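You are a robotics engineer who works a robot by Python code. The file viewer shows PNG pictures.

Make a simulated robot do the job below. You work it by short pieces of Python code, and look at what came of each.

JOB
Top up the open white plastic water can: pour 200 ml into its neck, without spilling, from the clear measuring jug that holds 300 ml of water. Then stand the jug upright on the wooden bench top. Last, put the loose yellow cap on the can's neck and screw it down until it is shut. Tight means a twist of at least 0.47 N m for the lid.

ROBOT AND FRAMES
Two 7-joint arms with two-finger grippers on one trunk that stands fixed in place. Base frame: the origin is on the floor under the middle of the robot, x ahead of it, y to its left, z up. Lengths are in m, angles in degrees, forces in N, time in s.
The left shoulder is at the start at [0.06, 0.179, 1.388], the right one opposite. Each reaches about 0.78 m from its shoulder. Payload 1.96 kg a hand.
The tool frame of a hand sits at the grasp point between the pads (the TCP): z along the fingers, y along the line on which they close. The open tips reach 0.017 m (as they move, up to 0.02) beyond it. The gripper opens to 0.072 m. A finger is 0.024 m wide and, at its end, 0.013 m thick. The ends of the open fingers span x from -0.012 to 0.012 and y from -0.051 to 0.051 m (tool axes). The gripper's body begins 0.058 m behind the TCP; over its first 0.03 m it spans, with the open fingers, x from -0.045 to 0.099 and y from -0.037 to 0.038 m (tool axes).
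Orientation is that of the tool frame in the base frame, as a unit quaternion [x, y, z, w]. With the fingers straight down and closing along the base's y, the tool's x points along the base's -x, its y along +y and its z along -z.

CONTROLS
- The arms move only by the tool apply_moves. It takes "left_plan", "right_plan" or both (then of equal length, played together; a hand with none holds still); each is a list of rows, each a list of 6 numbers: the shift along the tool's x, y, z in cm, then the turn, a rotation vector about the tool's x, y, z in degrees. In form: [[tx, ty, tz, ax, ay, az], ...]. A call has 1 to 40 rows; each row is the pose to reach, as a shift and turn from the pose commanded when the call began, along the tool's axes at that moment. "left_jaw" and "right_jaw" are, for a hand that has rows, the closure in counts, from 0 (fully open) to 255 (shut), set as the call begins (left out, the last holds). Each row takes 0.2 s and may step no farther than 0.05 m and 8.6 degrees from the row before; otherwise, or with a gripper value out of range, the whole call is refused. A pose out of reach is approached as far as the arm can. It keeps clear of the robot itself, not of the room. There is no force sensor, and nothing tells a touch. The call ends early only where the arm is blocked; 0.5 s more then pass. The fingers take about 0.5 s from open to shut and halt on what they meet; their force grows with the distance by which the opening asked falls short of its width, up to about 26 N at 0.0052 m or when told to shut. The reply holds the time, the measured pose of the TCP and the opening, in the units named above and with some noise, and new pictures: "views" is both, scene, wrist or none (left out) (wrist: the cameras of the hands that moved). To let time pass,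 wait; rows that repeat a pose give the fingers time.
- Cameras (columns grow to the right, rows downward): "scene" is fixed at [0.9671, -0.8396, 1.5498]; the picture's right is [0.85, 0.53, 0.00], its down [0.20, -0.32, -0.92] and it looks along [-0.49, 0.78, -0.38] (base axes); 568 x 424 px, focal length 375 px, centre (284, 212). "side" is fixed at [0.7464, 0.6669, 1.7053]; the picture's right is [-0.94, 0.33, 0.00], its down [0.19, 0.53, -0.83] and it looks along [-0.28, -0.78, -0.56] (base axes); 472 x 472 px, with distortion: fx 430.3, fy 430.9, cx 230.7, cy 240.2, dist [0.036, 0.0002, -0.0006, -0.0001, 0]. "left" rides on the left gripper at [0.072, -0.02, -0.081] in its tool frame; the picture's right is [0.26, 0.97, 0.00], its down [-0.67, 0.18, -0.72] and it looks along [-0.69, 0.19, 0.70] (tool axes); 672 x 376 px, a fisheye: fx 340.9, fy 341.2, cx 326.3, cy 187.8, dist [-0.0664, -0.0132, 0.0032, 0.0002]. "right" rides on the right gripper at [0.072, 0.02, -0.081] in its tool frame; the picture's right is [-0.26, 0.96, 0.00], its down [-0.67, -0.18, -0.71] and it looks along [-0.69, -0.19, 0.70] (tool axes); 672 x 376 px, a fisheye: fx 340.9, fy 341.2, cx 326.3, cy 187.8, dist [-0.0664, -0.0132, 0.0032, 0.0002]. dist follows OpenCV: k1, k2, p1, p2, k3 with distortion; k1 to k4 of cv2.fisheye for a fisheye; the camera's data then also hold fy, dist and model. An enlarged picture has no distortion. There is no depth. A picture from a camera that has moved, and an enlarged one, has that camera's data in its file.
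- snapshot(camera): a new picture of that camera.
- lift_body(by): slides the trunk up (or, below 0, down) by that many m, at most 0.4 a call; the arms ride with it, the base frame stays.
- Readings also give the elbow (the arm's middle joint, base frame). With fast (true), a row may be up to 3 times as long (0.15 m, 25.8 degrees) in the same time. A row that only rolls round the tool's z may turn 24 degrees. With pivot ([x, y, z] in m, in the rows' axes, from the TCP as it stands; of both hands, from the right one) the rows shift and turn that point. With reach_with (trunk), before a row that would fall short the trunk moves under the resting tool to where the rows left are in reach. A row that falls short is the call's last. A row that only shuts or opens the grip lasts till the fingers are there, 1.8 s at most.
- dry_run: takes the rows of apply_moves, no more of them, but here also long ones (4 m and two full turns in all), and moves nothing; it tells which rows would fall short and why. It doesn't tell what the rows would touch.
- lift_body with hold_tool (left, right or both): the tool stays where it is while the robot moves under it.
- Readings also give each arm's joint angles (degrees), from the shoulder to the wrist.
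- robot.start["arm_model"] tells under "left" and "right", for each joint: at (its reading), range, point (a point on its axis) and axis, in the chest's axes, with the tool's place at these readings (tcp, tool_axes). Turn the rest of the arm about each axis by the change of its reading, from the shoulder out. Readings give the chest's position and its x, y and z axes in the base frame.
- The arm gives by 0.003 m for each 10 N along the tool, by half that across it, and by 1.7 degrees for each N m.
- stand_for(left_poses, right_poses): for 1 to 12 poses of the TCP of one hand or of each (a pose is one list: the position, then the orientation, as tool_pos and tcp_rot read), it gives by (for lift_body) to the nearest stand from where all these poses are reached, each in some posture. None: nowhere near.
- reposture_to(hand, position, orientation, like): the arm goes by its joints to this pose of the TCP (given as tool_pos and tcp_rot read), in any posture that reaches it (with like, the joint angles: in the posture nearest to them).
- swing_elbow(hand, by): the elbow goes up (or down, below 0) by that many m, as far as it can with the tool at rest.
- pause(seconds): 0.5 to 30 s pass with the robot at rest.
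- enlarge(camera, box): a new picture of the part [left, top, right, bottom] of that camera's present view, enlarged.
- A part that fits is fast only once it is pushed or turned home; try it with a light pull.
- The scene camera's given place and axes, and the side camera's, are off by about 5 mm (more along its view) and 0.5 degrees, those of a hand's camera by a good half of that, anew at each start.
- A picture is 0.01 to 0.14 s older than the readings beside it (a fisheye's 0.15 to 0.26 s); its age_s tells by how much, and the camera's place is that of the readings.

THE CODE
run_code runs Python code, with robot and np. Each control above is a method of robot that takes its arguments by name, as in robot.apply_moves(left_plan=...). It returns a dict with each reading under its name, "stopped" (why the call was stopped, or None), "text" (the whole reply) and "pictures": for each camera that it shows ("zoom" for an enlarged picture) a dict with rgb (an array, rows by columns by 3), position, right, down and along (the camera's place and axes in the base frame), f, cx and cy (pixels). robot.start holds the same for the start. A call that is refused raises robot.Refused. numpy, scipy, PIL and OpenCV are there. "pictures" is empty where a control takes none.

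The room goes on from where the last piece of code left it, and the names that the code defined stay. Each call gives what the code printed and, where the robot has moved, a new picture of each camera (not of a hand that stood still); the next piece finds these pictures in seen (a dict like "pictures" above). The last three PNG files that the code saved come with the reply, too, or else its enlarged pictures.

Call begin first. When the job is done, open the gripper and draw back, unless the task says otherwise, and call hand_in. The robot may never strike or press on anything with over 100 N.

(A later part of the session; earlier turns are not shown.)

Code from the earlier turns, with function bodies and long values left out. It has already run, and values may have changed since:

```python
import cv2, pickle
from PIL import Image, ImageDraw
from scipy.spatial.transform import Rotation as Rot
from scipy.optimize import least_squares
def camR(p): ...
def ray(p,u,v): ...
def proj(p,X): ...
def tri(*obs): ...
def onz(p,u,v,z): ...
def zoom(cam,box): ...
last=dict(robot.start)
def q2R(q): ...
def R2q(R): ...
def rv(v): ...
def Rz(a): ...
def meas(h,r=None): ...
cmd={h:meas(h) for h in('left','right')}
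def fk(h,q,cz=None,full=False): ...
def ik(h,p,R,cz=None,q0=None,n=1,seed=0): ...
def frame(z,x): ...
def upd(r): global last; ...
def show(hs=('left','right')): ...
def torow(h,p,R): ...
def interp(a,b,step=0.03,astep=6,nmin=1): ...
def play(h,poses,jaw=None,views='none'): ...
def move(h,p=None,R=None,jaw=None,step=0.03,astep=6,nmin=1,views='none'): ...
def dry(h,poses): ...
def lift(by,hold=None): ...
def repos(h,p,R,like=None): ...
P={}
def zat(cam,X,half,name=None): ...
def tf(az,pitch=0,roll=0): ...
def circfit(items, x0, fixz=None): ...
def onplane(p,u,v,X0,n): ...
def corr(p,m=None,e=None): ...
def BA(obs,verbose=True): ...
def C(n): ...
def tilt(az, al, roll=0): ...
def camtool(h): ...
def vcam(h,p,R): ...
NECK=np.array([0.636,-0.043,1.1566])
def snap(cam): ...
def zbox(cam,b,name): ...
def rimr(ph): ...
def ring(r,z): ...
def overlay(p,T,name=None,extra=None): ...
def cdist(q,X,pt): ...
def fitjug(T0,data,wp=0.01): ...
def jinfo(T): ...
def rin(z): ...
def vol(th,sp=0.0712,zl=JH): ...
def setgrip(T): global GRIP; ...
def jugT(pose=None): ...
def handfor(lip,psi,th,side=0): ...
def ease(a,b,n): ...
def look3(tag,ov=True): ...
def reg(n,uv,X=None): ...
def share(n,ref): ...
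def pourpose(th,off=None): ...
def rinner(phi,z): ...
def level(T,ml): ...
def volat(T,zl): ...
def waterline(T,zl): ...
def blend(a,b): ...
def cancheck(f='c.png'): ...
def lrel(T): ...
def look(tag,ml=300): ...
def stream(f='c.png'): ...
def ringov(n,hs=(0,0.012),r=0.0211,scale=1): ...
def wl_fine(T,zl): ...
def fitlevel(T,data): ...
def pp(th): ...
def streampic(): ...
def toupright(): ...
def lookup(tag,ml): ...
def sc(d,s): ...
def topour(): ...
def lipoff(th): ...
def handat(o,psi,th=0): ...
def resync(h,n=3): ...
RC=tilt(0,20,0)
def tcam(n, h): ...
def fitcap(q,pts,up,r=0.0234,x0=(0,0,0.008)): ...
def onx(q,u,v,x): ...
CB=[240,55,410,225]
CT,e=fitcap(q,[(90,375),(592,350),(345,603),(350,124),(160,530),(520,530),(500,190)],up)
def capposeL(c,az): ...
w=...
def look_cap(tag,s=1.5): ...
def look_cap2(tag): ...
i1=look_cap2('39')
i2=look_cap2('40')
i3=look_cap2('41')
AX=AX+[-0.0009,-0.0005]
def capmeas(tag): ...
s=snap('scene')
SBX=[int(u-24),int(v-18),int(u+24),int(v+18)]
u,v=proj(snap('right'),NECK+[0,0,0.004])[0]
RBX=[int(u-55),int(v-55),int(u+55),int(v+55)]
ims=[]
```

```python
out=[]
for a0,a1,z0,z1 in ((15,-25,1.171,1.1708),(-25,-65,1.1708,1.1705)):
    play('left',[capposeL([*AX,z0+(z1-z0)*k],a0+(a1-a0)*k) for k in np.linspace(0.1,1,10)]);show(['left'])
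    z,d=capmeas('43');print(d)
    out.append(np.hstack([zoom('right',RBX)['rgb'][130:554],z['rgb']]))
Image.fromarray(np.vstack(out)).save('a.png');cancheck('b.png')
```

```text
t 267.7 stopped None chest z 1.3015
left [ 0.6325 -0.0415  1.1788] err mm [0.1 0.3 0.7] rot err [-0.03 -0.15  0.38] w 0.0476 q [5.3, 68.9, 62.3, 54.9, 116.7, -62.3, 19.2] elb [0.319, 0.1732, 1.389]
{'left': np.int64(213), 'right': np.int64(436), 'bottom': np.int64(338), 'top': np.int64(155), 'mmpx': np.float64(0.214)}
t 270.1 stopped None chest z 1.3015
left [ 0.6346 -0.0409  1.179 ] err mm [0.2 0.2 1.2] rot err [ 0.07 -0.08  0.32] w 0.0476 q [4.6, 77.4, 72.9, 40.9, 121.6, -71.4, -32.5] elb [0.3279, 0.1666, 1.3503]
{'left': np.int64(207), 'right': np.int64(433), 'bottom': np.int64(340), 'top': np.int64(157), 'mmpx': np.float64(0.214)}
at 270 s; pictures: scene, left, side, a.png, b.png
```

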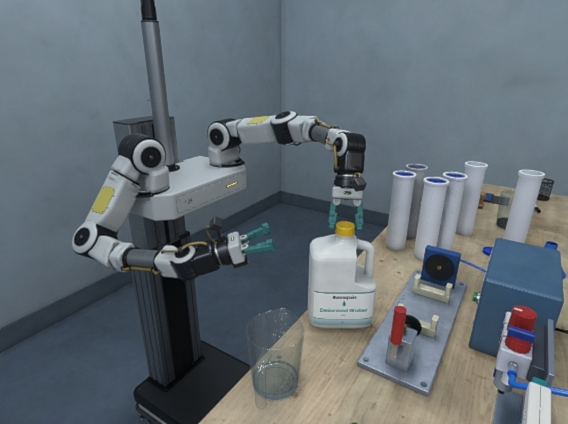

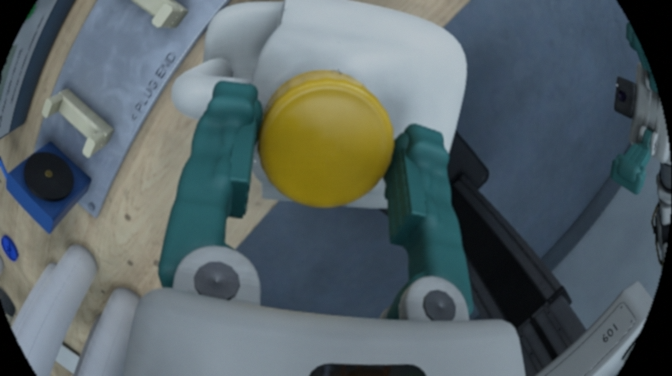

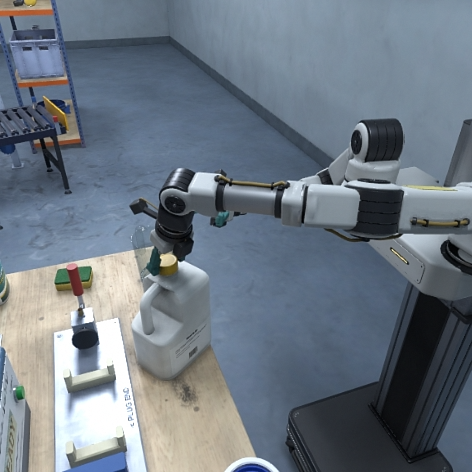

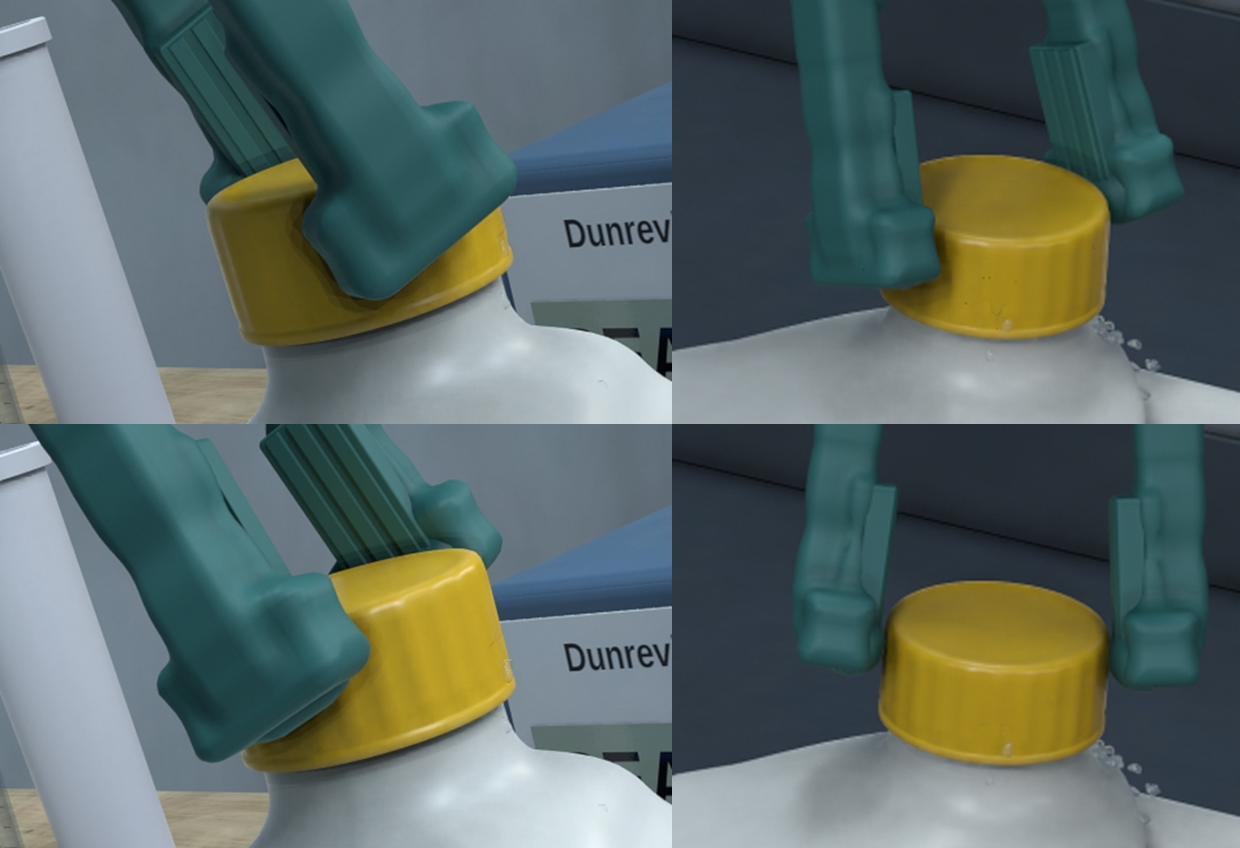

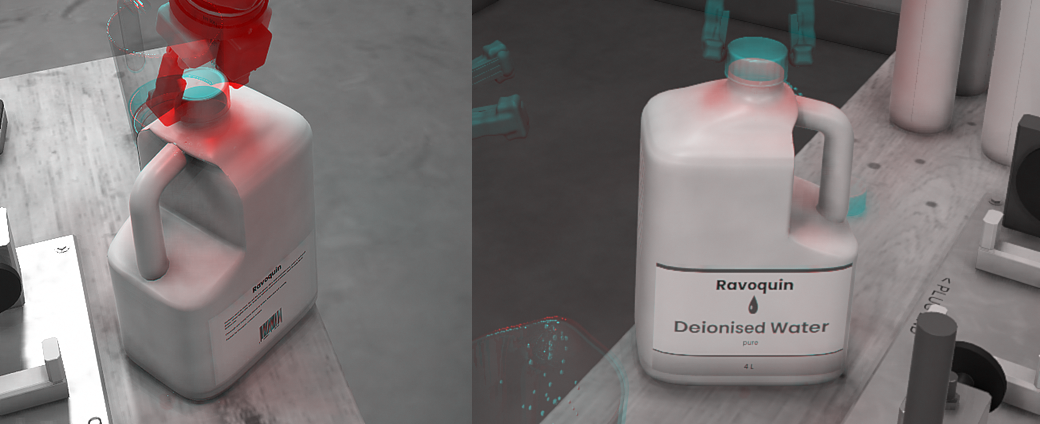

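```python
resync('right')
RW=tf(2,0);WP=np.array([0.542,-0.069,1.075])
w=[(np.array([0.47,-0.14,1.13]),tf(18,4)),(WP-0.055*RW[:,2],RW),(WP,RW)]
t=dry('right',w);print(t)
if 'every row' in t:
    move('right',*w[0],step=0.02,astep=4);move('right',*w[1],step=0.015,astep=4);show()
eL=Rz(34)[:,0];eA=Rz(34)[:,1]
def canring(z,L0=-0.085,L1=0.088,A=0.055,r=0.02):
    out=[]
    for cl,ca,a0 in ((L1-r,A-r,0),(L0+r,A-r,90),(L0+r,-A+r,180),(L1-r,-A+r,270)):
        for a in np.radians(np.arange(a0,a0+91,15)):out.append((cl+r*np.cos(a),ca+r*np.sin(a)))
    out=np.array(out+out[:1]);s=np.r_[0,np.cumsum(np.linalg.norm(np.diff(out,axis=0),axis=1))];k=np.arange(0,s[-1],0.005)
    l=np.interp(k,s,out[:,0]);a=np.interp(k,s,out[:,1])
    return np.array([NECK[0],NECK[1],z])+np.outer(l,eL)+np.outer(a,eA)
def ov(n,X,f):
    q=C(n);im=np.ascontiguousarray(P[n]['rgb']).copy()
    for u,v in proj(q,X):
        if abs(u)<3000 and abs(v)<3000:cv2.circle(im,(int(round(u)),int(round(v))),1,(255,0,0),-1)
    Image.fromarray(im).save(f)
CR=np.vstack([canring(1.075),canring(0.92)])
zat('right',[0.56,-0.06,1.06],170,'R44');zat('side',[0.58,-0.04,1.04],70,'D44');zat('scene',[0.58,-0.05,1.06],70,'S44')
ov('R44',CR,'a.png');ov('D44',CR,'b.png');ov('S44',CR,'c.png')
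```

```text
right hand would fall short: row 2, 3 (row 2: the arm would meet the robot's body; short by 0.079 m and 14.0 degrees; another posture of the arm reaches the last pose; with reach_with the robot looks for a place from which the rows are in reach)
at 272 s; pictures: scene, side, a.png, b.png, c.png
```

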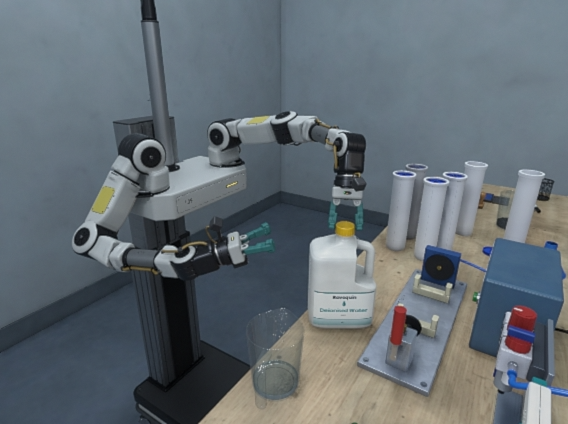

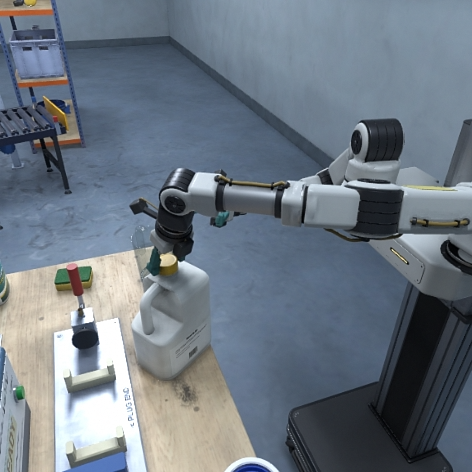

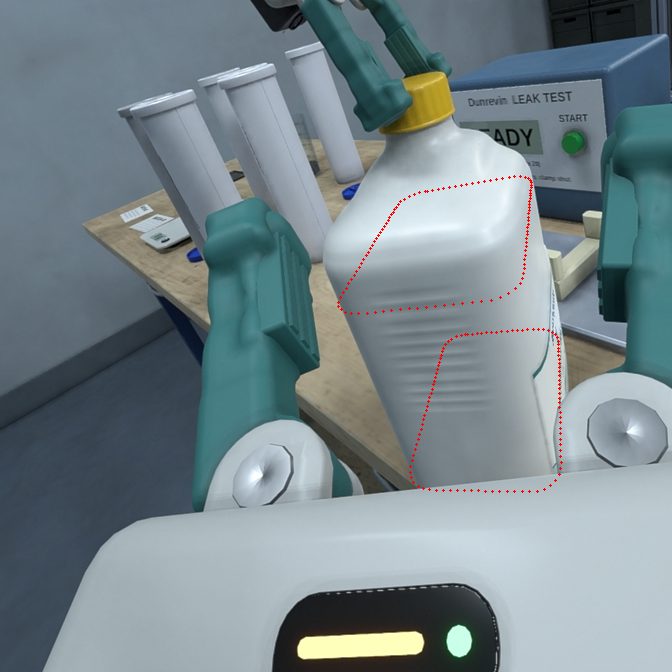

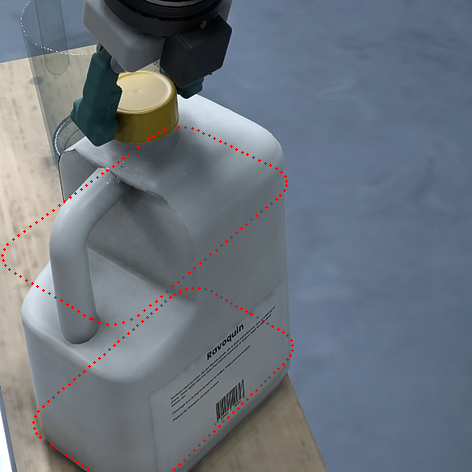

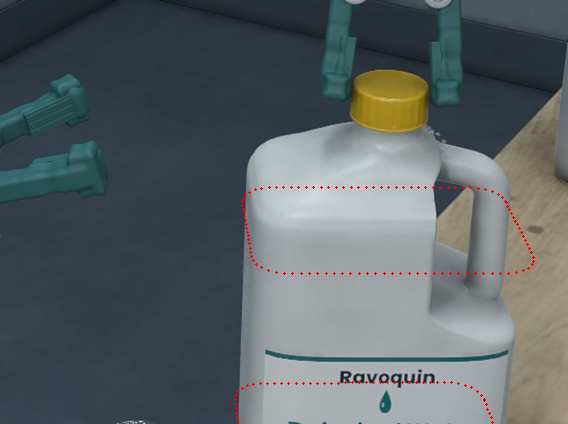

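```python
for pit in (0,-20,-35):
    RW=tf(2,pit)
    for nm,p in (('pre',np.array([0.47,-0.10,1.12])),('wedge',WP+[0,0,0.01])):
        print(pit,nm)
        S=ik('right',p,RW,n=10)
        for q,m in sorted(S,key=lambda s:-s[1])[:5]:print('  ',q.round(0),round(m),fk('right',q,None,True)[2][3])
```

```text
0 pre
   [ 95. 140.  49. 133. -50. -50.  74.] 14 [ 0.072  -0.3381  1.0821]
   [ 86. 132.  53. 133. -49. -57.  81.] 14 [ 0.1008 -0.3637  1.1068]
   [ 23.  64.  32. 133.  -8. -99. 150.] 14 [ 0.3034 -0.2609  1.3936]
   [ 97. 141.  48. 133. -50. -49.  72.] 14 [ 0.0663 -0.332   1.0777]
   [ -42.   57.  -19.  133.   28.  -90. -162.] 10 [ 0.2499 -0.0259  1.4227]
0 wedge
   [ 15.  73.  32. 113.  -6. -89. 149.] 23 [ 0.3215 -0.2332  1.3556]
   [ 63. 134.  67. 113. -48. -57.  89.] 21 [ 0.1718 -0.3314  1.1069]
   [ 70. 145.  68. 113. -51. -49.  81.] 10 [ 0.1392 -0.3056  1.0753]
   [ -42.   67.  -20.  113.   30.  -79. -165.] 7 [ 0.2629 -0.0158  1.3804]
   [ -40.   66.  -19.  113.   29.  -80. -166.] 6 [ 0.2655 -0.0198  1.382 ]
-20 pre
   [ 85. 140.  64. 139. -16. -67.  53.] 8 [ 0.1041 -0.3379  1.0861]
   [ 73. 119.  67. 139. -12. -72.  74.] 8 [ 0.1586 -0.3898  1.1611]
   [ -59.   48.  -37.  139.   18.  -59. -153.] 8 [ 0.1914 -0.0042  1.4642]
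   [ 44.  66.  54. 139.   4. -76. 129.] 8 [ 0.2617 -0.3368  1.3963]
   [ -43.   41.  -23.  139.   17.  -63. -165.] 7 [ 0.2172 -0.0523  1.4851]
-20 wedge
   [-91. 111. -71. 119.   2. -37. -72.] 28 [0.0893 0.0688 1.1963]
   [ 57. 122.  74. 119. -12. -67.  77.] 28 [ 0.2104 -0.3492  1.1526]
   [ 33.  74.  51. 119.   5. -69. 128.] 28 [ 0.2975 -0.3001  1.3589]
   [ -60.   64.  -41.  119.   20.  -48. -146.] 26 [0.2057 0.0286 1.4001]
   [ 62. 140.  79. 119. -16. -63.  60.] 15 [ 0.1681 -0.314   1.0927]
-35 pre
   [ -75.   51.  -57.  138.   -8.  -38. -126.] 9 [0.1462 0.027  1.4577]
   [ 71. 133.  80. 138.   7. -83.  52.] 9 [ 0.1549 -0.3509  1.1142]
   [ 59.  83.  72. 138.  23. -70.  97.] 9 [ 0.2286 -0.3923  1.3236]
   [ 53.  69.  67. 138.  26. -65. 111.] 9 [ 0.2399 -0.365   1.3889]
   [ -47.   33.  -31.  138.    9.  -38. -163.] 9 [ 0.1895 -0.0655  1.5134]
-35 wedge
   [-78.  82. -66. 118. -22. -37. -86.] 29 [0.1473 0.0767 1.3285]
   [ -70.   68.  -56.  118.  -12.  -32. -110.] 29 [0.1752 0.0518 1.3877]
   [ 48.  97.  74. 118.  19. -68.  87.] 29 [ 0.2627 -0.3557  1.2586]
   [ 40.  76.  63. 118.  25. -60. 108.] 29 [ 0.2843 -0.3259  1.3515]
   [ 54. 133.  89. 118.   5. -75.  55.] 22 [ 0.2036 -0.3186  1.1185]
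at 272 s; pictures: none, as the robot has not moved
```

```python
RW=tf(2,-20)
w=[(np.array([0.47,-0.30,1.21]),tf(30,10)),(np.array([0.46,-0.42,1.27]),tf(10,0))]
t=dry('right',w);print(t)
if 'every row' in t:
    for x in w:move('right',*x)
    pp0=(np.array([0.45,-0.40,1.25]),tf(-20,-25))
    S=ik('right',*pp0,q0=[70,70,65,115,0,-50,100],n=1);print(S)
    repos('right',*pp0,like=S[0][0]);show()
    w=[(np.array([0.475,-0.22,1.17]),tf(0,-22)),(WP-0.05*RW[:,2],RW),(WP,RW)]
    print(dry('right',w))
```

```text
every row is in reach
[(array([112.    ,  49.048 ,  85.6948, 136.4133,  26.4134, -31.1297,
       108.8858]), np.float64(10.58671229660294))]
t 277.4 stopped None chest z 1.3033
left [ 0.6345 -0.0411  1.179 ] err mm [0.1 0.  1.2] rot err [ 0.08 -0.11  0.16] w 0.0476 q [4.3, 76.8, 71.0, 40.7, 123.6, -70.9, -33.0] elb [0.3292, 0.1651, 1.3516]
right [ 0.4507 -0.4     1.2495] err mm [ 0.7  0.  -0.5] rot err [ 0.11  0.28 -0.03] w 0.0719 q [112.9, 50.6, 86.4, 136.8, 27.8, -31.5, 106.3] elb [0.0091, -0.3853, 1.4723]
every row is in reach
at 277 s; pictures: scene, right, side
```

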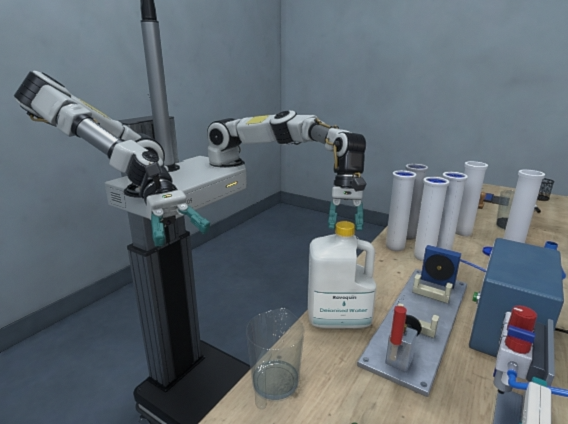

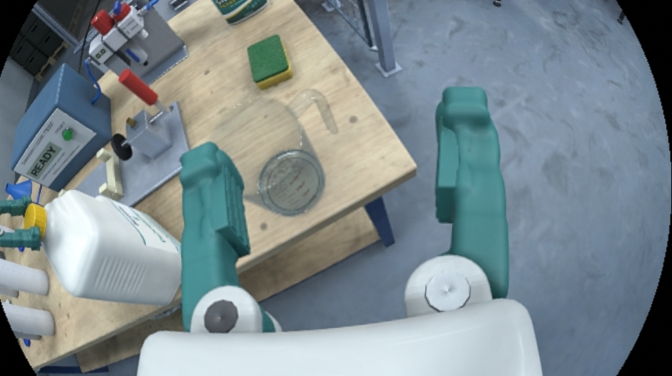

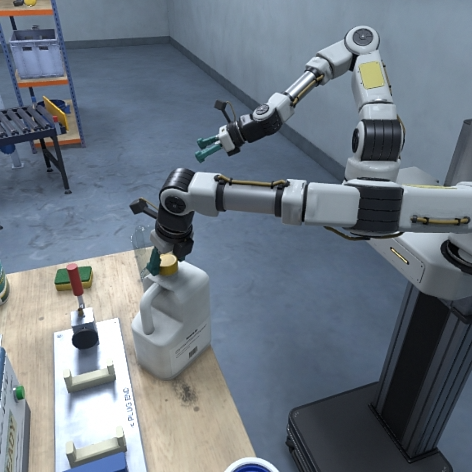

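```python
WP=np.array([0.543,-0.069,1.068])
move('right',*w[0],step=0.025);move('right',WP-0.07*RW[:,2]+[0,-0.01,0],RW,step=0.02);move('right',WP-0.035*RW[:,2],RW,step=0.01);show()
CR=canring(1.065,-0.083,0.085,0.0535)
zat('right',[0.56,-0.06,1.06],170,'R45');zat('side',[0.545,-0.05,1.07],40,'D45');zat('left',[0.545,-0.05,1.07],70,'L45')
ov('R45',CR,'a.png');ov('D45',CR,'b.png');ov('L45',CR,'c.png')
```

```text
t 283.0 stopped None chest z 1.3024
left [ 0.6345 -0.0411  1.179 ] err mm [0.1 0.  1.2] rot err [-0.11  0.01  0.13] w 0.0476 q [4.5, 76.5, 71.1, 41.1, 123.6, -70.9, -32.8] elb [0.3231, 0.1676, 1.3537]
right [ 0.5103 -0.0689  1.08  ] err mm [0.2 1.2 0. ] rot err [-0.   -0.37 -0.19] w 0.0719 q [47.2, 92.6, 60.5, 125.6, -4.9, -75.1, 108.3] elb [0.2655, -0.3559, 1.274]
at 283 s; pictures: scene, right, side, a.png, b.png, c.png
```

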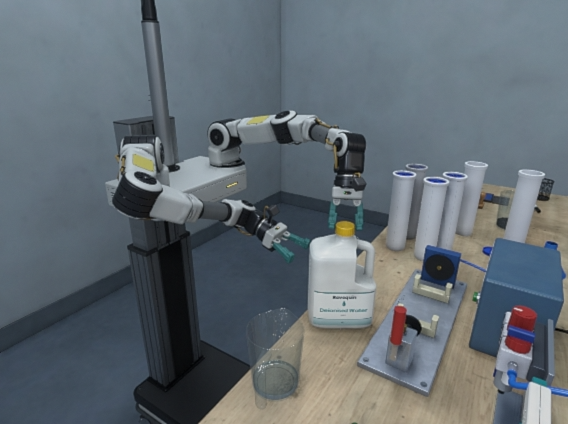

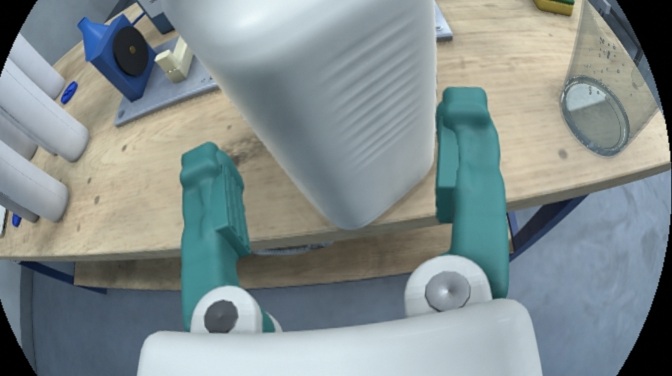

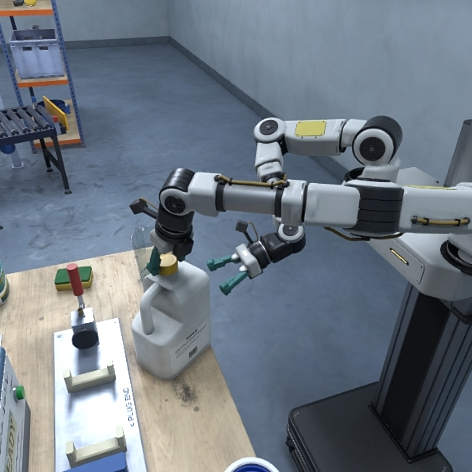

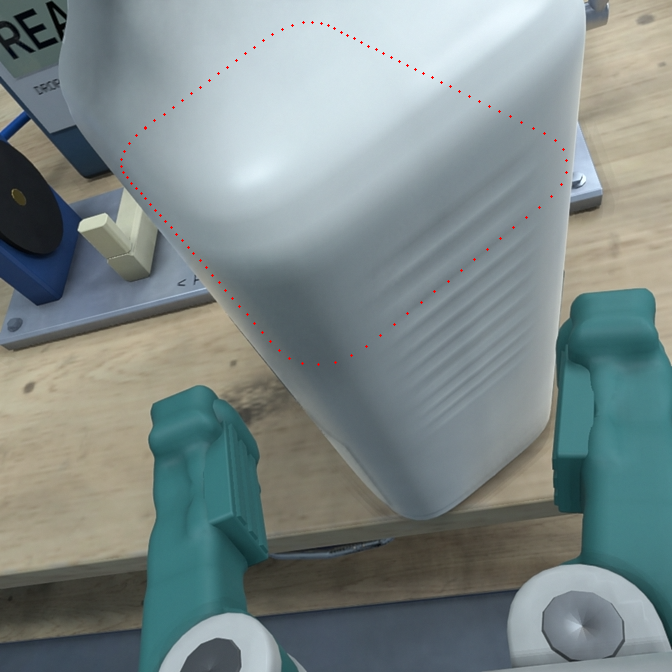

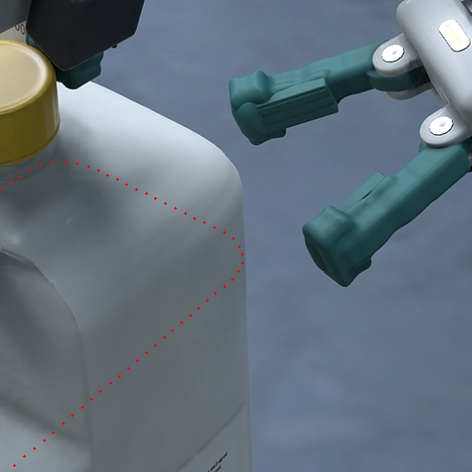

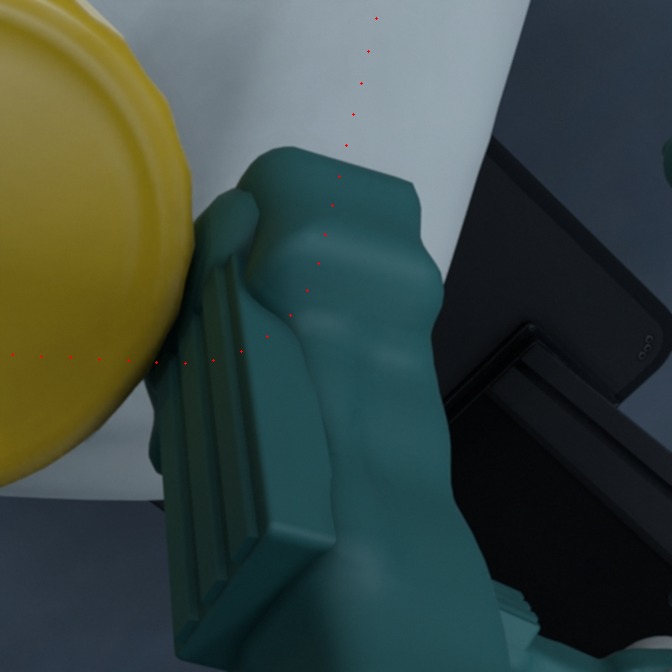

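```python
def sdf(X,L0=-0.083,L1=0.085,A=0.0538,r=0.02):
    d=np.atleast_2d(X)-NECK;l=d@eL-(L0+L1)/2;a=d@eA
    q=np.c_[np.abs(l)-((L1-L0)/2-r),np.abs(a)-(A-r)]
    return np.linalg.norm(np.maximum(q,0),axis=1)+np.minimum(q.max(1),0)-r
FP=np.array([(0.011,0.0385,0.017),(-0.011,0.0385,0.017),(0,0.036,0.011),(0.011,0.037,0.010),(-0.011,0.037,0.010),(0.008,0.0355,0.004),(-0.008,0.0355,0.004),(0.008,0.031,-0.02),(-0.008,0.031,-0.02),(0.011,0.051,0.014)])
def gaps(p,R): return [sdf((FP*[1,s,1])@R.T+p).min() for s in(-1,1)]
o=least_squares(lambda x:(np.array(gaps(np.array([x[0],x[1],WP[2]]),RW))-[0.0005,0.002])*1000,WP[:2],diff_step=1e-4);WP2=np.r_[o.x,WP[2]]
print(WP2,gaps(WP2,RW));X=(FP*[1,-1,1])@RW.T+WP2;i=sdf(X).argmin();print('side contact long',(X[i]-NECK)@eL,(X[i]-NECK)@eA)
zref=zoom('scene',[300,225,390,335])['rgb']
move('right',WP2-0.006*RW[:,2],RW,step=0.006);move('right',WP2,RW,step=0.0015);show()
print(gaps(*meas('right')))
zat('right',[0.56,-0.06,1.06],170,'R46');zat('side',[0.555,-0.05,1.07],30,'D46')
Image.fromarray(P['R46']['rgb']).save('a.png');Image.fromarray(P['D46']['rgb']).save('b.png');cancheck()
```

```text
[ 0.5506 -0.0619  1.068 ] [np.float64(0.0005000000000030709), np.float64(0.0019999999999911512)]
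side contact long -0.04419621665403432 0.05430000000000307
t 285.8 stopped None chest z 1.3022
left [ 0.6345 -0.0411  1.179 ] err mm [0.1 0.  1.2] rot err [-0.11  0.01  0.13] w 0.0476 q [4.4, 76.5, 71.1, 41.1, 123.6, -70.9, -32.8] elb [0.3231, 0.1676, 1.3537]
right [ 0.5489 -0.0613  1.0686] err mm [-1.7  0.6  0.6] rot err [-0.   -0.37 -0.19] w 0.0719 q [42.2, 93.6, 61.4, 115.7, -3.5, -69.9, 109.0] elb [0.2767, -0.3366, 1.268]
[np.float64(0.0018201507085848952), np.float64(0.0032718893663037825)]
at 286 s; pictures: scene, right, side, a.png, b.png, c.png
```

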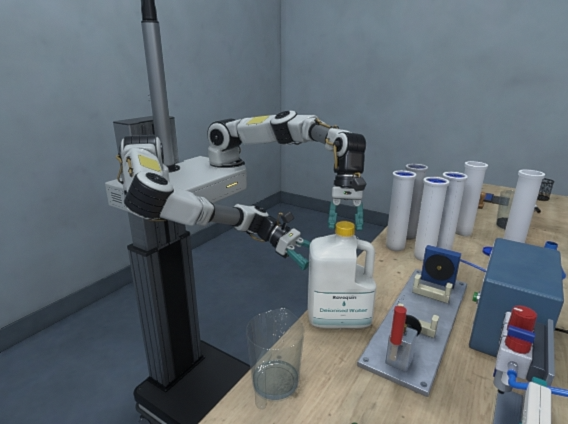

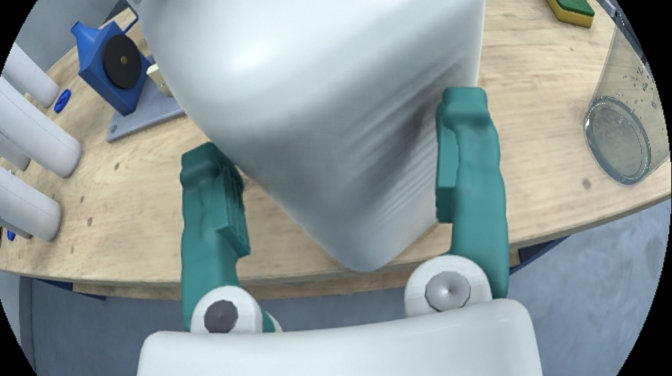

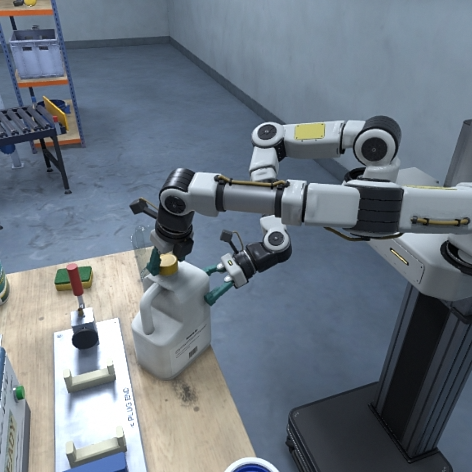

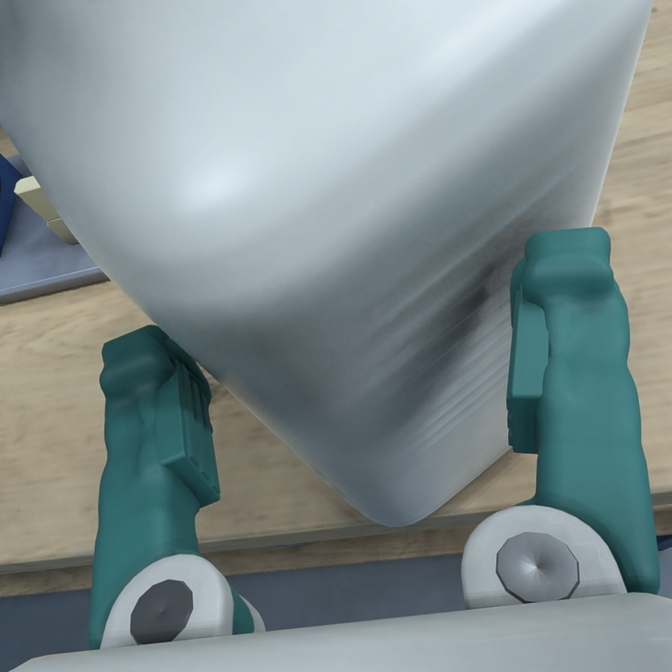

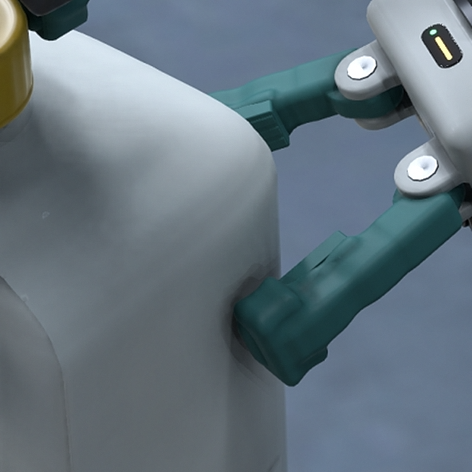

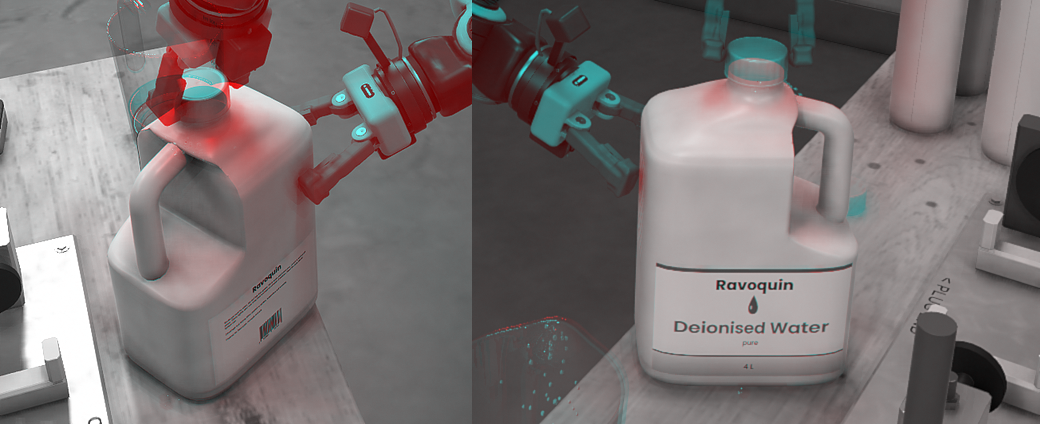

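```python
WP3=WP2-0.014*eL-0.001*eA
move('right',WP3,RW,step=0.004)
TB={'scene':[300,280,390,335],'side':[165,310,220,375]}
def gray(z): return cv2.GaussianBlur(cv2.cvtColor(np.ascontiguousarray(z['rgb']),cv2.COLOR_RGB2GRAY),(0,0),1.0)
REF={}
for c,sgn in (('scene',-1),('side',1)):
    z=zoom(c,TB[c]);z['cam']=c;q=corr(z);g=gray(z)
    f=cv2.goodFeaturesToTrack(g,200,0.05,8)[:,0]
    X=np.array([onplane(q,u,v,NECK+sgn*0.054*eA,eA) for u,v in f]);l=(X-NECK)@eL
    ok=(np.abs(l)<0.058)&(X[:,2]>0.925)&(X[:,2]<1.02);REF[c]=(g,f[ok],X[ok],q);print(c,ok.sum())
def canpose():
    O=[]
    for c in REF:
        g0,f,X,q=REF[c];g=gray(zoom(c,TB[c]))
        f1,st,er=cv2.calcOpticalFlowPyrLK(g0,g,f.astype(np.float32),None,winSize=(21,21),maxLevel=3)
        ok=st[:,0]>0;O.append((q,X[ok],f1[ok]))
    c0=np.array([NECK[0],NECK[1],0.903])
    def r(x):
        return np.concatenate([(proj(q,(X-c0)@rv(x[3:]).T+c0+x[:3]/1000)-f1).ravel() for q,X,f1 in O]+[x[2:5]*1.0])
    o=least_squares(r,np.zeros(6),loss='soft_l1',f_scale=0.5);return o.x.round(2)
print(canpose())
def rerr(h):
    p,R=meas(h);return ((p-cmd[h][0])*1000).round(1),np.degrees(Rot.from_matrix(R@cmd[h][1].T).as_rotvec()).round(2)
ZC=1.1705;AX=np.array([NECK[0]-0.0015,NECK[1]-0.0012])
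def rewind(a0,a1,z):
    move('left',jaw=30,nmin=4)
    n=int(np.ceil(abs(a1-a0)/6));play('left',[capposeL([*AX,z],a) for a in np.linspace(a0,a1,n+1)[1:]])
    move('left',jaw=70,nmin=2);move('left',jaw=255,nmin=5)
def turn(a0,a1,z0,pitch=0.004,rate=4):
    n=int(np.ceil(abs(a1-a0)/rate));A=np.linspace(a0,a1,n+1)[1:]
    play('left',[capposeL([*AX,z0+pitch*(a-a0)/360],a) for a in A]);return z0+pitch*(a1-a0)/360
print(dry('left',[capposeL([*AX,ZC],a) for a in(-25,15)]))
rewind(-65,15,ZC);show();print(canpose())
z,d=capmeas('47');print(d);Image.fromarray(z['rgb']).save('a.png');zbox('left',CB,'C2');Image.fromarray(P['C2']['rgb']).save('b.png')
```

```text
scene 73
side 82
[ 0.  0. -0.  0. -0.  0.]
every row is in reach
t 294.2 stopped None chest z 1.3011
left [ 0.6319 -0.0451  1.1778] err mm [ 0.4 -1.6  0. ] rot err [0.1  0.14 0.2 ] w 0.0475 q [-6.2, 68.0, 51.2, 46.2, 115.5, -70.2, 60.4] elb [0.3141, 0.1233, 1.3818]
right [ 0.5391 -0.0711  1.0679] err mm [-0.5 -0.6 -0.1] rot err [ 0.06 -0.21 -0.28] w 0.0719 q [44.4, 93.2, 60.2, 118.4, -4.8, -70.7, 109.6] elb [0.2722, -0.3436, 1.2687]
[ 0.12  0.09 -0.01  0.01 -0.02  0.17]
{'left': np.int64(205), 'right': np.int64(435), 'bottom': np.int64(340), 'top': np.int64(158), 'mmpx': np.float64(0.214)}
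at 294 s; pictures: scene, right, left, side, a.png, b.png
```

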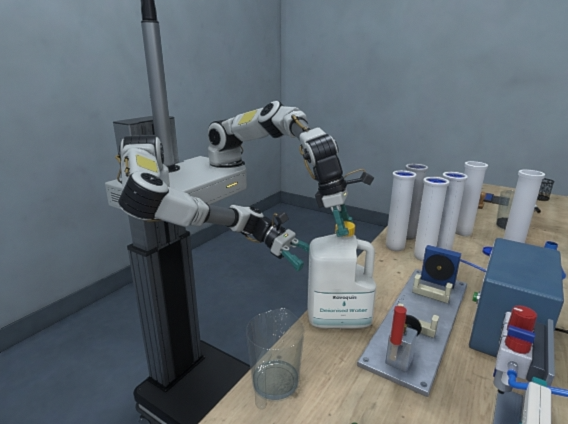

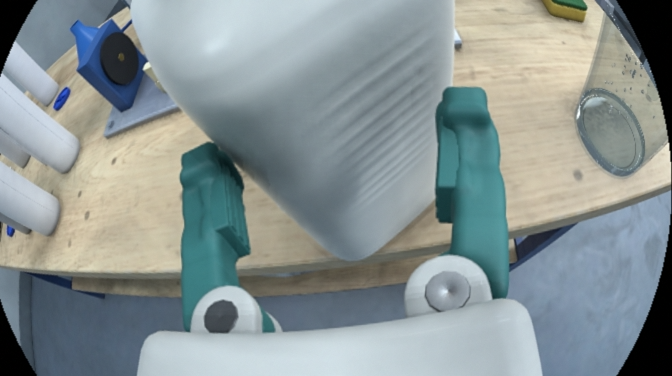

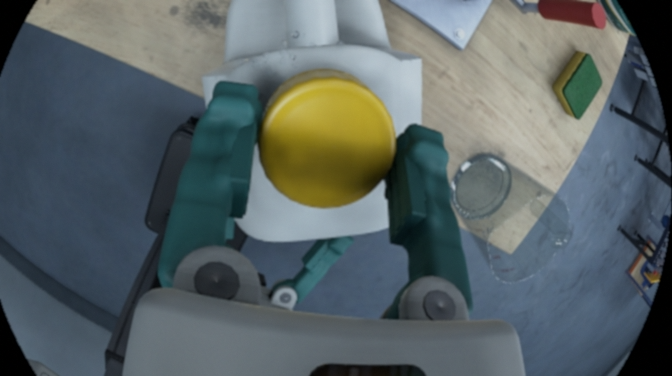

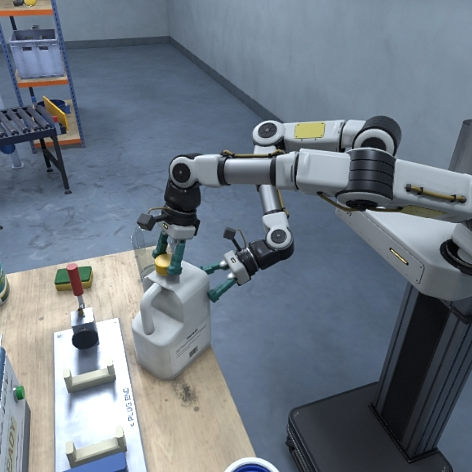

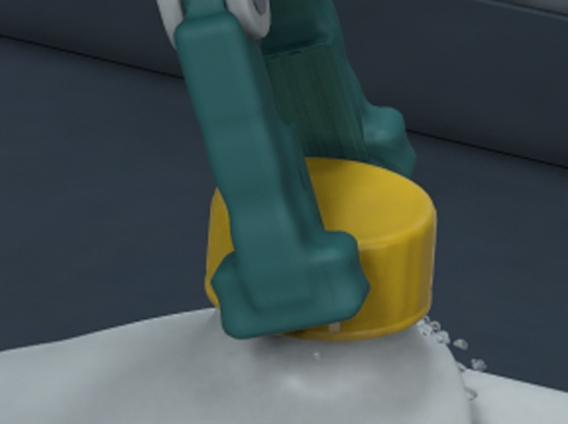

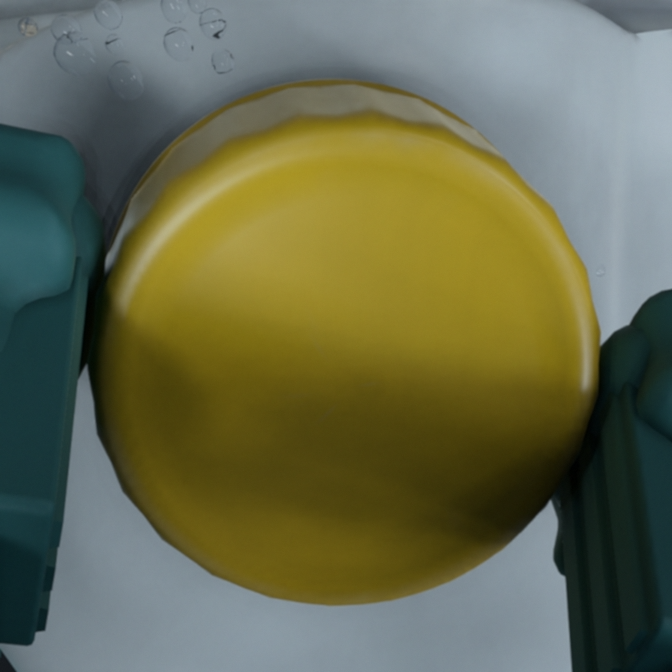

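```python
from scipy.ndimage import map_coordinates
upT=RC.T@[0,0,1];e1=np.cross(upT,[0,1,0]);e1/=np.linalg.norm(e1);e2=np.cross(upT,e1)
def facet(name='Cx'):
    zbox('left',CB,name);q=tcam(name,'left');im=cv2.GaussianBlur(P[name]['rgb'].astype(float),(0,0),1.0)
    s=im.sum(2)+20;yel=(im[...,0]+im[...,1]-2*im[...,2])/s
    A=np.radians(np.arange(0,360,0.5));rr=np.linspace(0.0205,0.0265,121);out=[];uvs=[]
    for a in A:
        uv=proj(q,CT+np.outer(rr,np.cos(a)*e1+np.sin(a)*e2));v=map_coordinates(yel,[uv[:,1],uv[:,0]],order=1)
        g=-np.gradient(v);i=g.argmax();w=np.clip(g[max(0,i-6):i+7],0,None);out.append((w@rr[max(0,i-6):i+7])/w.sum());uvs.append(uv[i])
    out=np.array(out);uvs=np.array(uvs);ok=(uvs[:,1]>470)
    a=A[ok];B=np.c_[np.ones_like(a),np.cos(a),np.sin(a),np.cos(2*a),np.sin(2*a),np.cos(3*a),np.sin(3*a)]
    res={}
    for N in (NF,) if NF else range(18,34):
        c=np.linalg.lstsq(np.c_[B,np.cos(N*a),np.sin(N*a)],out[ok],rcond=None)[0];res[N]=(round(np.hypot(*c[-2:])*1e6),round(np.degrees(np.arctan2(c[-1],c[-2]))/N,2))
    return res
NF=None;print(facet())
def status(a):
    z,d=capmeas('x');print('az',a,'can',canpose(),'cap b/t',d['bottom'],d['top'],'L',rerr('left'),'w',last['left_width'],'R',rerr('right'),'facet',facet())
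NF=24
for a in (15,-5,-25,-45):
    ZC=turn(a,a-20,ZC);status(a-20)
    if abs(canpose()[5])>2:break
```

```text
{18: (9, np.float64(-2.39)), 19: (21, np.float64(-9.04)), 20: (22, np.float64(0.66)), 21: (14, np.float64(6.92)), 22: (31, np.float64(-4.14)), 23: (45, np.float64(3.45)), 24: (40, np.float64(-4.43)), 25: (20, np.float64(1.83)), 26: (19, np.float64(5.73)), 27: (25, np.float64(-1.88)), 28: (14, np.float64(4.3)), 29: (3, np.float64(6.14)), 30: (10, np.float64(-1.4)), 31: (6, np.float64(3.48)), 32: (5, np.float64(-4.84)), 33: (5, np.float64(-0.72))}
az -5 can [ 0.58  0.62  0.02 -0.03 -0.04 -0.65] cap b/t 341 158 L (array([ 0.9, -1.9,  0.2]), array([-0.06,  0.17,  0.1 ])) w 0.0475 R (array([-1.1, -0.5,  0. ]), array([ 0.02,  0.04, -0.03])) facet {24: (38, np.float64(-4.83))}
az -25 can [ 1.14 -1.65  0.04 -0.17 -0.09 -2.52] cap b/t 345 161 L (array([ 1. , -1.8, -0.2]), array([0.13, 0.04, 0.39])) w 0.0475 R (array([-0.3,  0.1,  0. ]), array([ 0.02,  0.04, -0.03])) facet {24: (36, np.float64(-4.6))}
at 298 s; pictures: scene, left, side, 509_zoom.png, 510_zoom.png, 511_zoom.png
```

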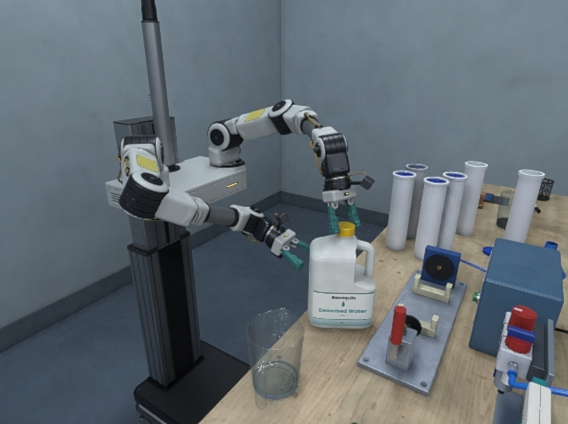

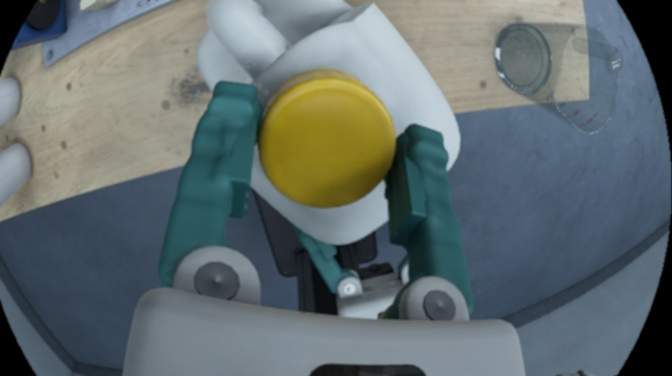

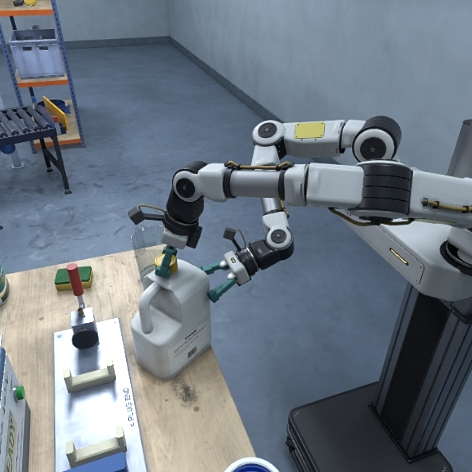

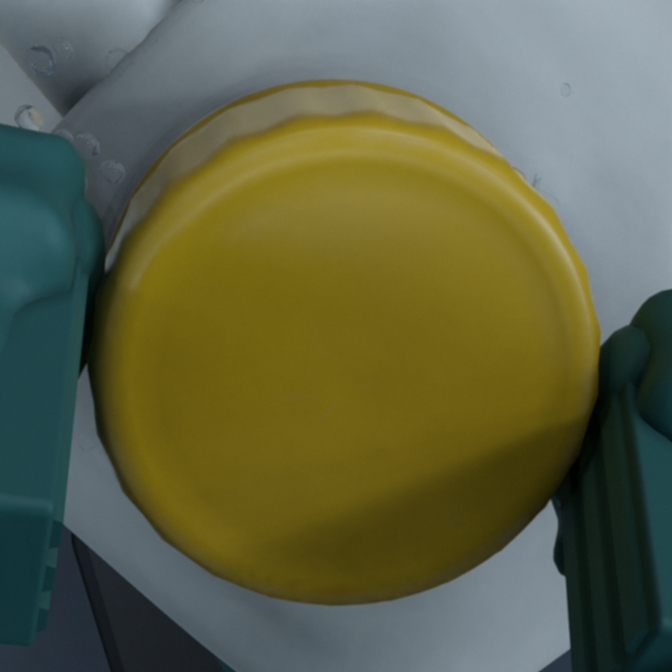

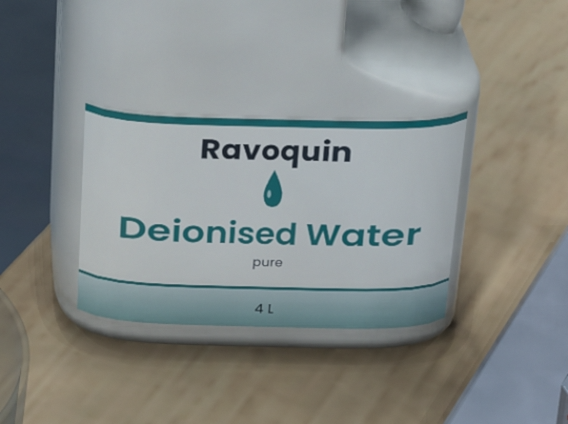

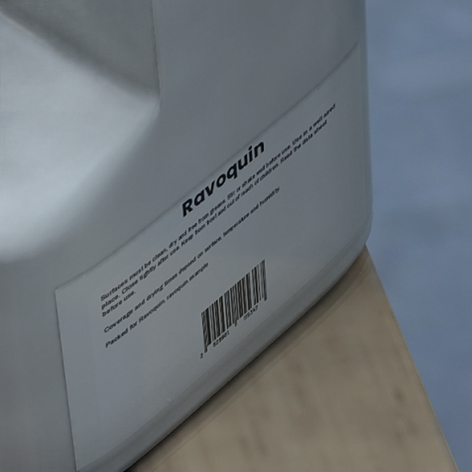

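```python
ZC-=0.0015
move('left',*capposeL([*AX,ZC],-25),nmin=2);status(-25)
for a in (-25,-45):
    ZC=turn(a,a-20,ZC);status(a-20)
    if abs(canpose()[5])>7:break
Image.fromarray(P['Sx']['rgb']).save('a.png');zat('right',[0.56,-0.06,1.06],170,'R48');Image.fromarray(P['R48']['rgb']).save('b.png')
```

```text
az -25 can [ 1.14 -1.65  0.04 -0.18 -0.09 -2.52] cap b/t 345 161 L (array([ 1.1, -1.7,  1.3]), array([-0.07,  0.09,  0.24])) w 0.0475 R (array([-0.7, -0.3,  0.1]), array([ 0.02,  0.04, -0.03])) facet {24: (36, np.float64(-4.66))}
az -45 can [ 1.13 -1.71  0.03 -0.2  -0.09 -2.53] cap b/t 346 163 L (array([ 0.5, -1.3,  1.1]), array([-0.16, -0.12,  0.2 ])) w 0.0475 R (array([-0.4,  0.1,  0. ]), array([ 0.02,  0.04, -0.03])) facet {24: (35, np.float64(-4.52))}
az -65 can [ 1.42 -2.02  0.08 -0.17 -0.12 -2.96] cap b/t 348 164 L (array([ 1.7, -1.7,  1.5]), array([-0.24, -0.18,  0.15])) w 0.0475 R (array([-0.3,  0.3,  0. ]), array([ 0.02,  0.04, -0.03])) facet {24: (34, np.float64(-4.69))}
at 301 s; pictures: scene, left, side, a.png, b.png
```

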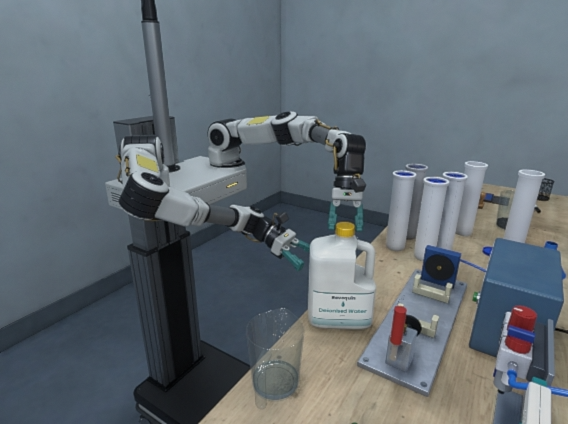

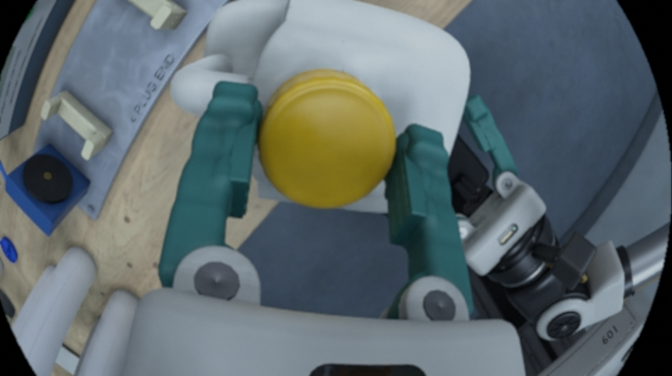

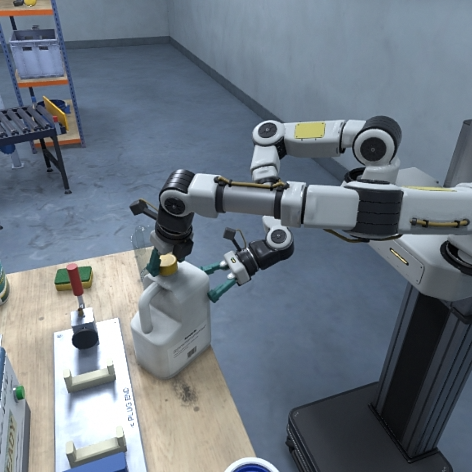

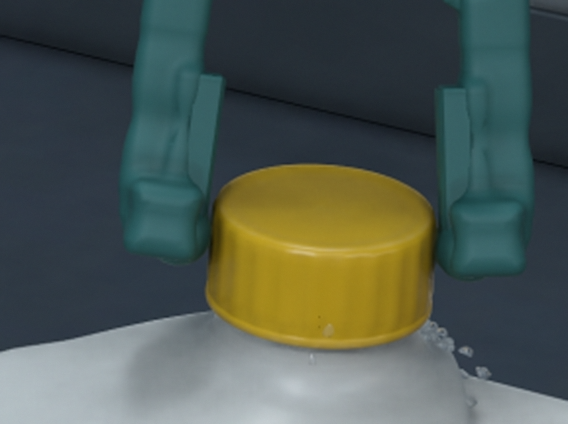

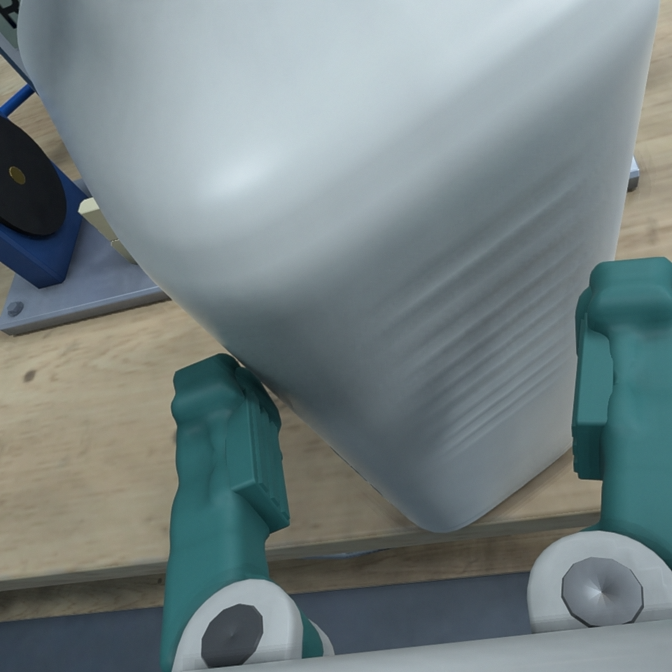

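```python
def stroke(zgrip,a0=15,a1=-65,stepdeg=20,afrom=-65):
    global ZC
    rewind(afrom,a0,zgrip);ZC=zgrip-0.0015;move('left',*capposeL([*AX,ZC],a0),nmin=2);status(a0)
    y0=canpose()[5];f0=facet()[24][1];a=a0
    while a>a1+0.1:
        ZC=turn(a,a-stepdeg,ZC);a-=stepdeg;status(a)
        df=(facet()[24][1]-f0+7.5)%15-7.5
        if abs(canpose()[5]-y0)>2.5 or abs(df)>1.5: print('resistance');break
    return a
AZ=stroke(1.169)
Image.fromarray(P['Sx']['rgb']).save('a.png');Image.fromarray(P['Cx']['rgb']).save('b.png')
```

```text
az 15 can [ 1.66 -1.62  0.2  -0.31 -0.25 -2.4 ] cap b/t 344 164 L (array([ 1.5, -2.3,  1.7]), array([-0.22, -0.02,  0.14])) w 0.0476 R (array([-1. , -0.5,  0.2]), array([ 0.02, -0.12, -0.03])) facet {24: (35, np.float64(5.8))}
az -5 can [ 1.57 -1.89  0.24 -0.29 -0.27 -2.7 ] cap b/t 346 163 L (array([ 0.9, -2.1,  1.3]), array([-0.21, -0.27,  0.19])) w 0.0476 R (array([-0.9, -0.3,  0.1]), array([ 0.02, -0.12, -0.03])) facet {24: (41, np.float64(5.65))}
az -25 can [ 1.32 -2.47  0.05 -0.2  -0.1  -3.24] cap b/t 350 167 L (array([ 1.4, -2.8,  0.6]), array([-0.11, -0.16,  0.11])) w 0.0476 R (array([-0.9, -0.6,  0.3]), array([-0.01, -0.12, -0.19])) facet {24: (41, np.float64(5.63))}
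az -45 can [ 1.29 -2.61  0.04 -0.24 -0.1  -3.3 ] cap b/t 352 168 L (array([ 1.1, -2.8,  1.4]), array([-0.16, -0.12,  0.2 ])) w 0.0476 R (array([-0.8, -0.5,  0.2]), array([ 0.02, -0.12, -0.03])) facet {24: (43, np.float64(5.52))}
az -65 can [ 1.28 -2.62  0.07 -0.26 -0.13 -3.33] cap b/t 352 169 L (array([ 0.7, -2. ,  2.3]), array([-0.34, -0.23,  0.51])) w 0.0476 R (array([-0.9, -0.4,  0.3]), array([ 0.02, -0.12, -0.03])) facet {24: (39, np.float64(5.63))}
at 315 s; pictures: scene, side, a.png, b.png
```

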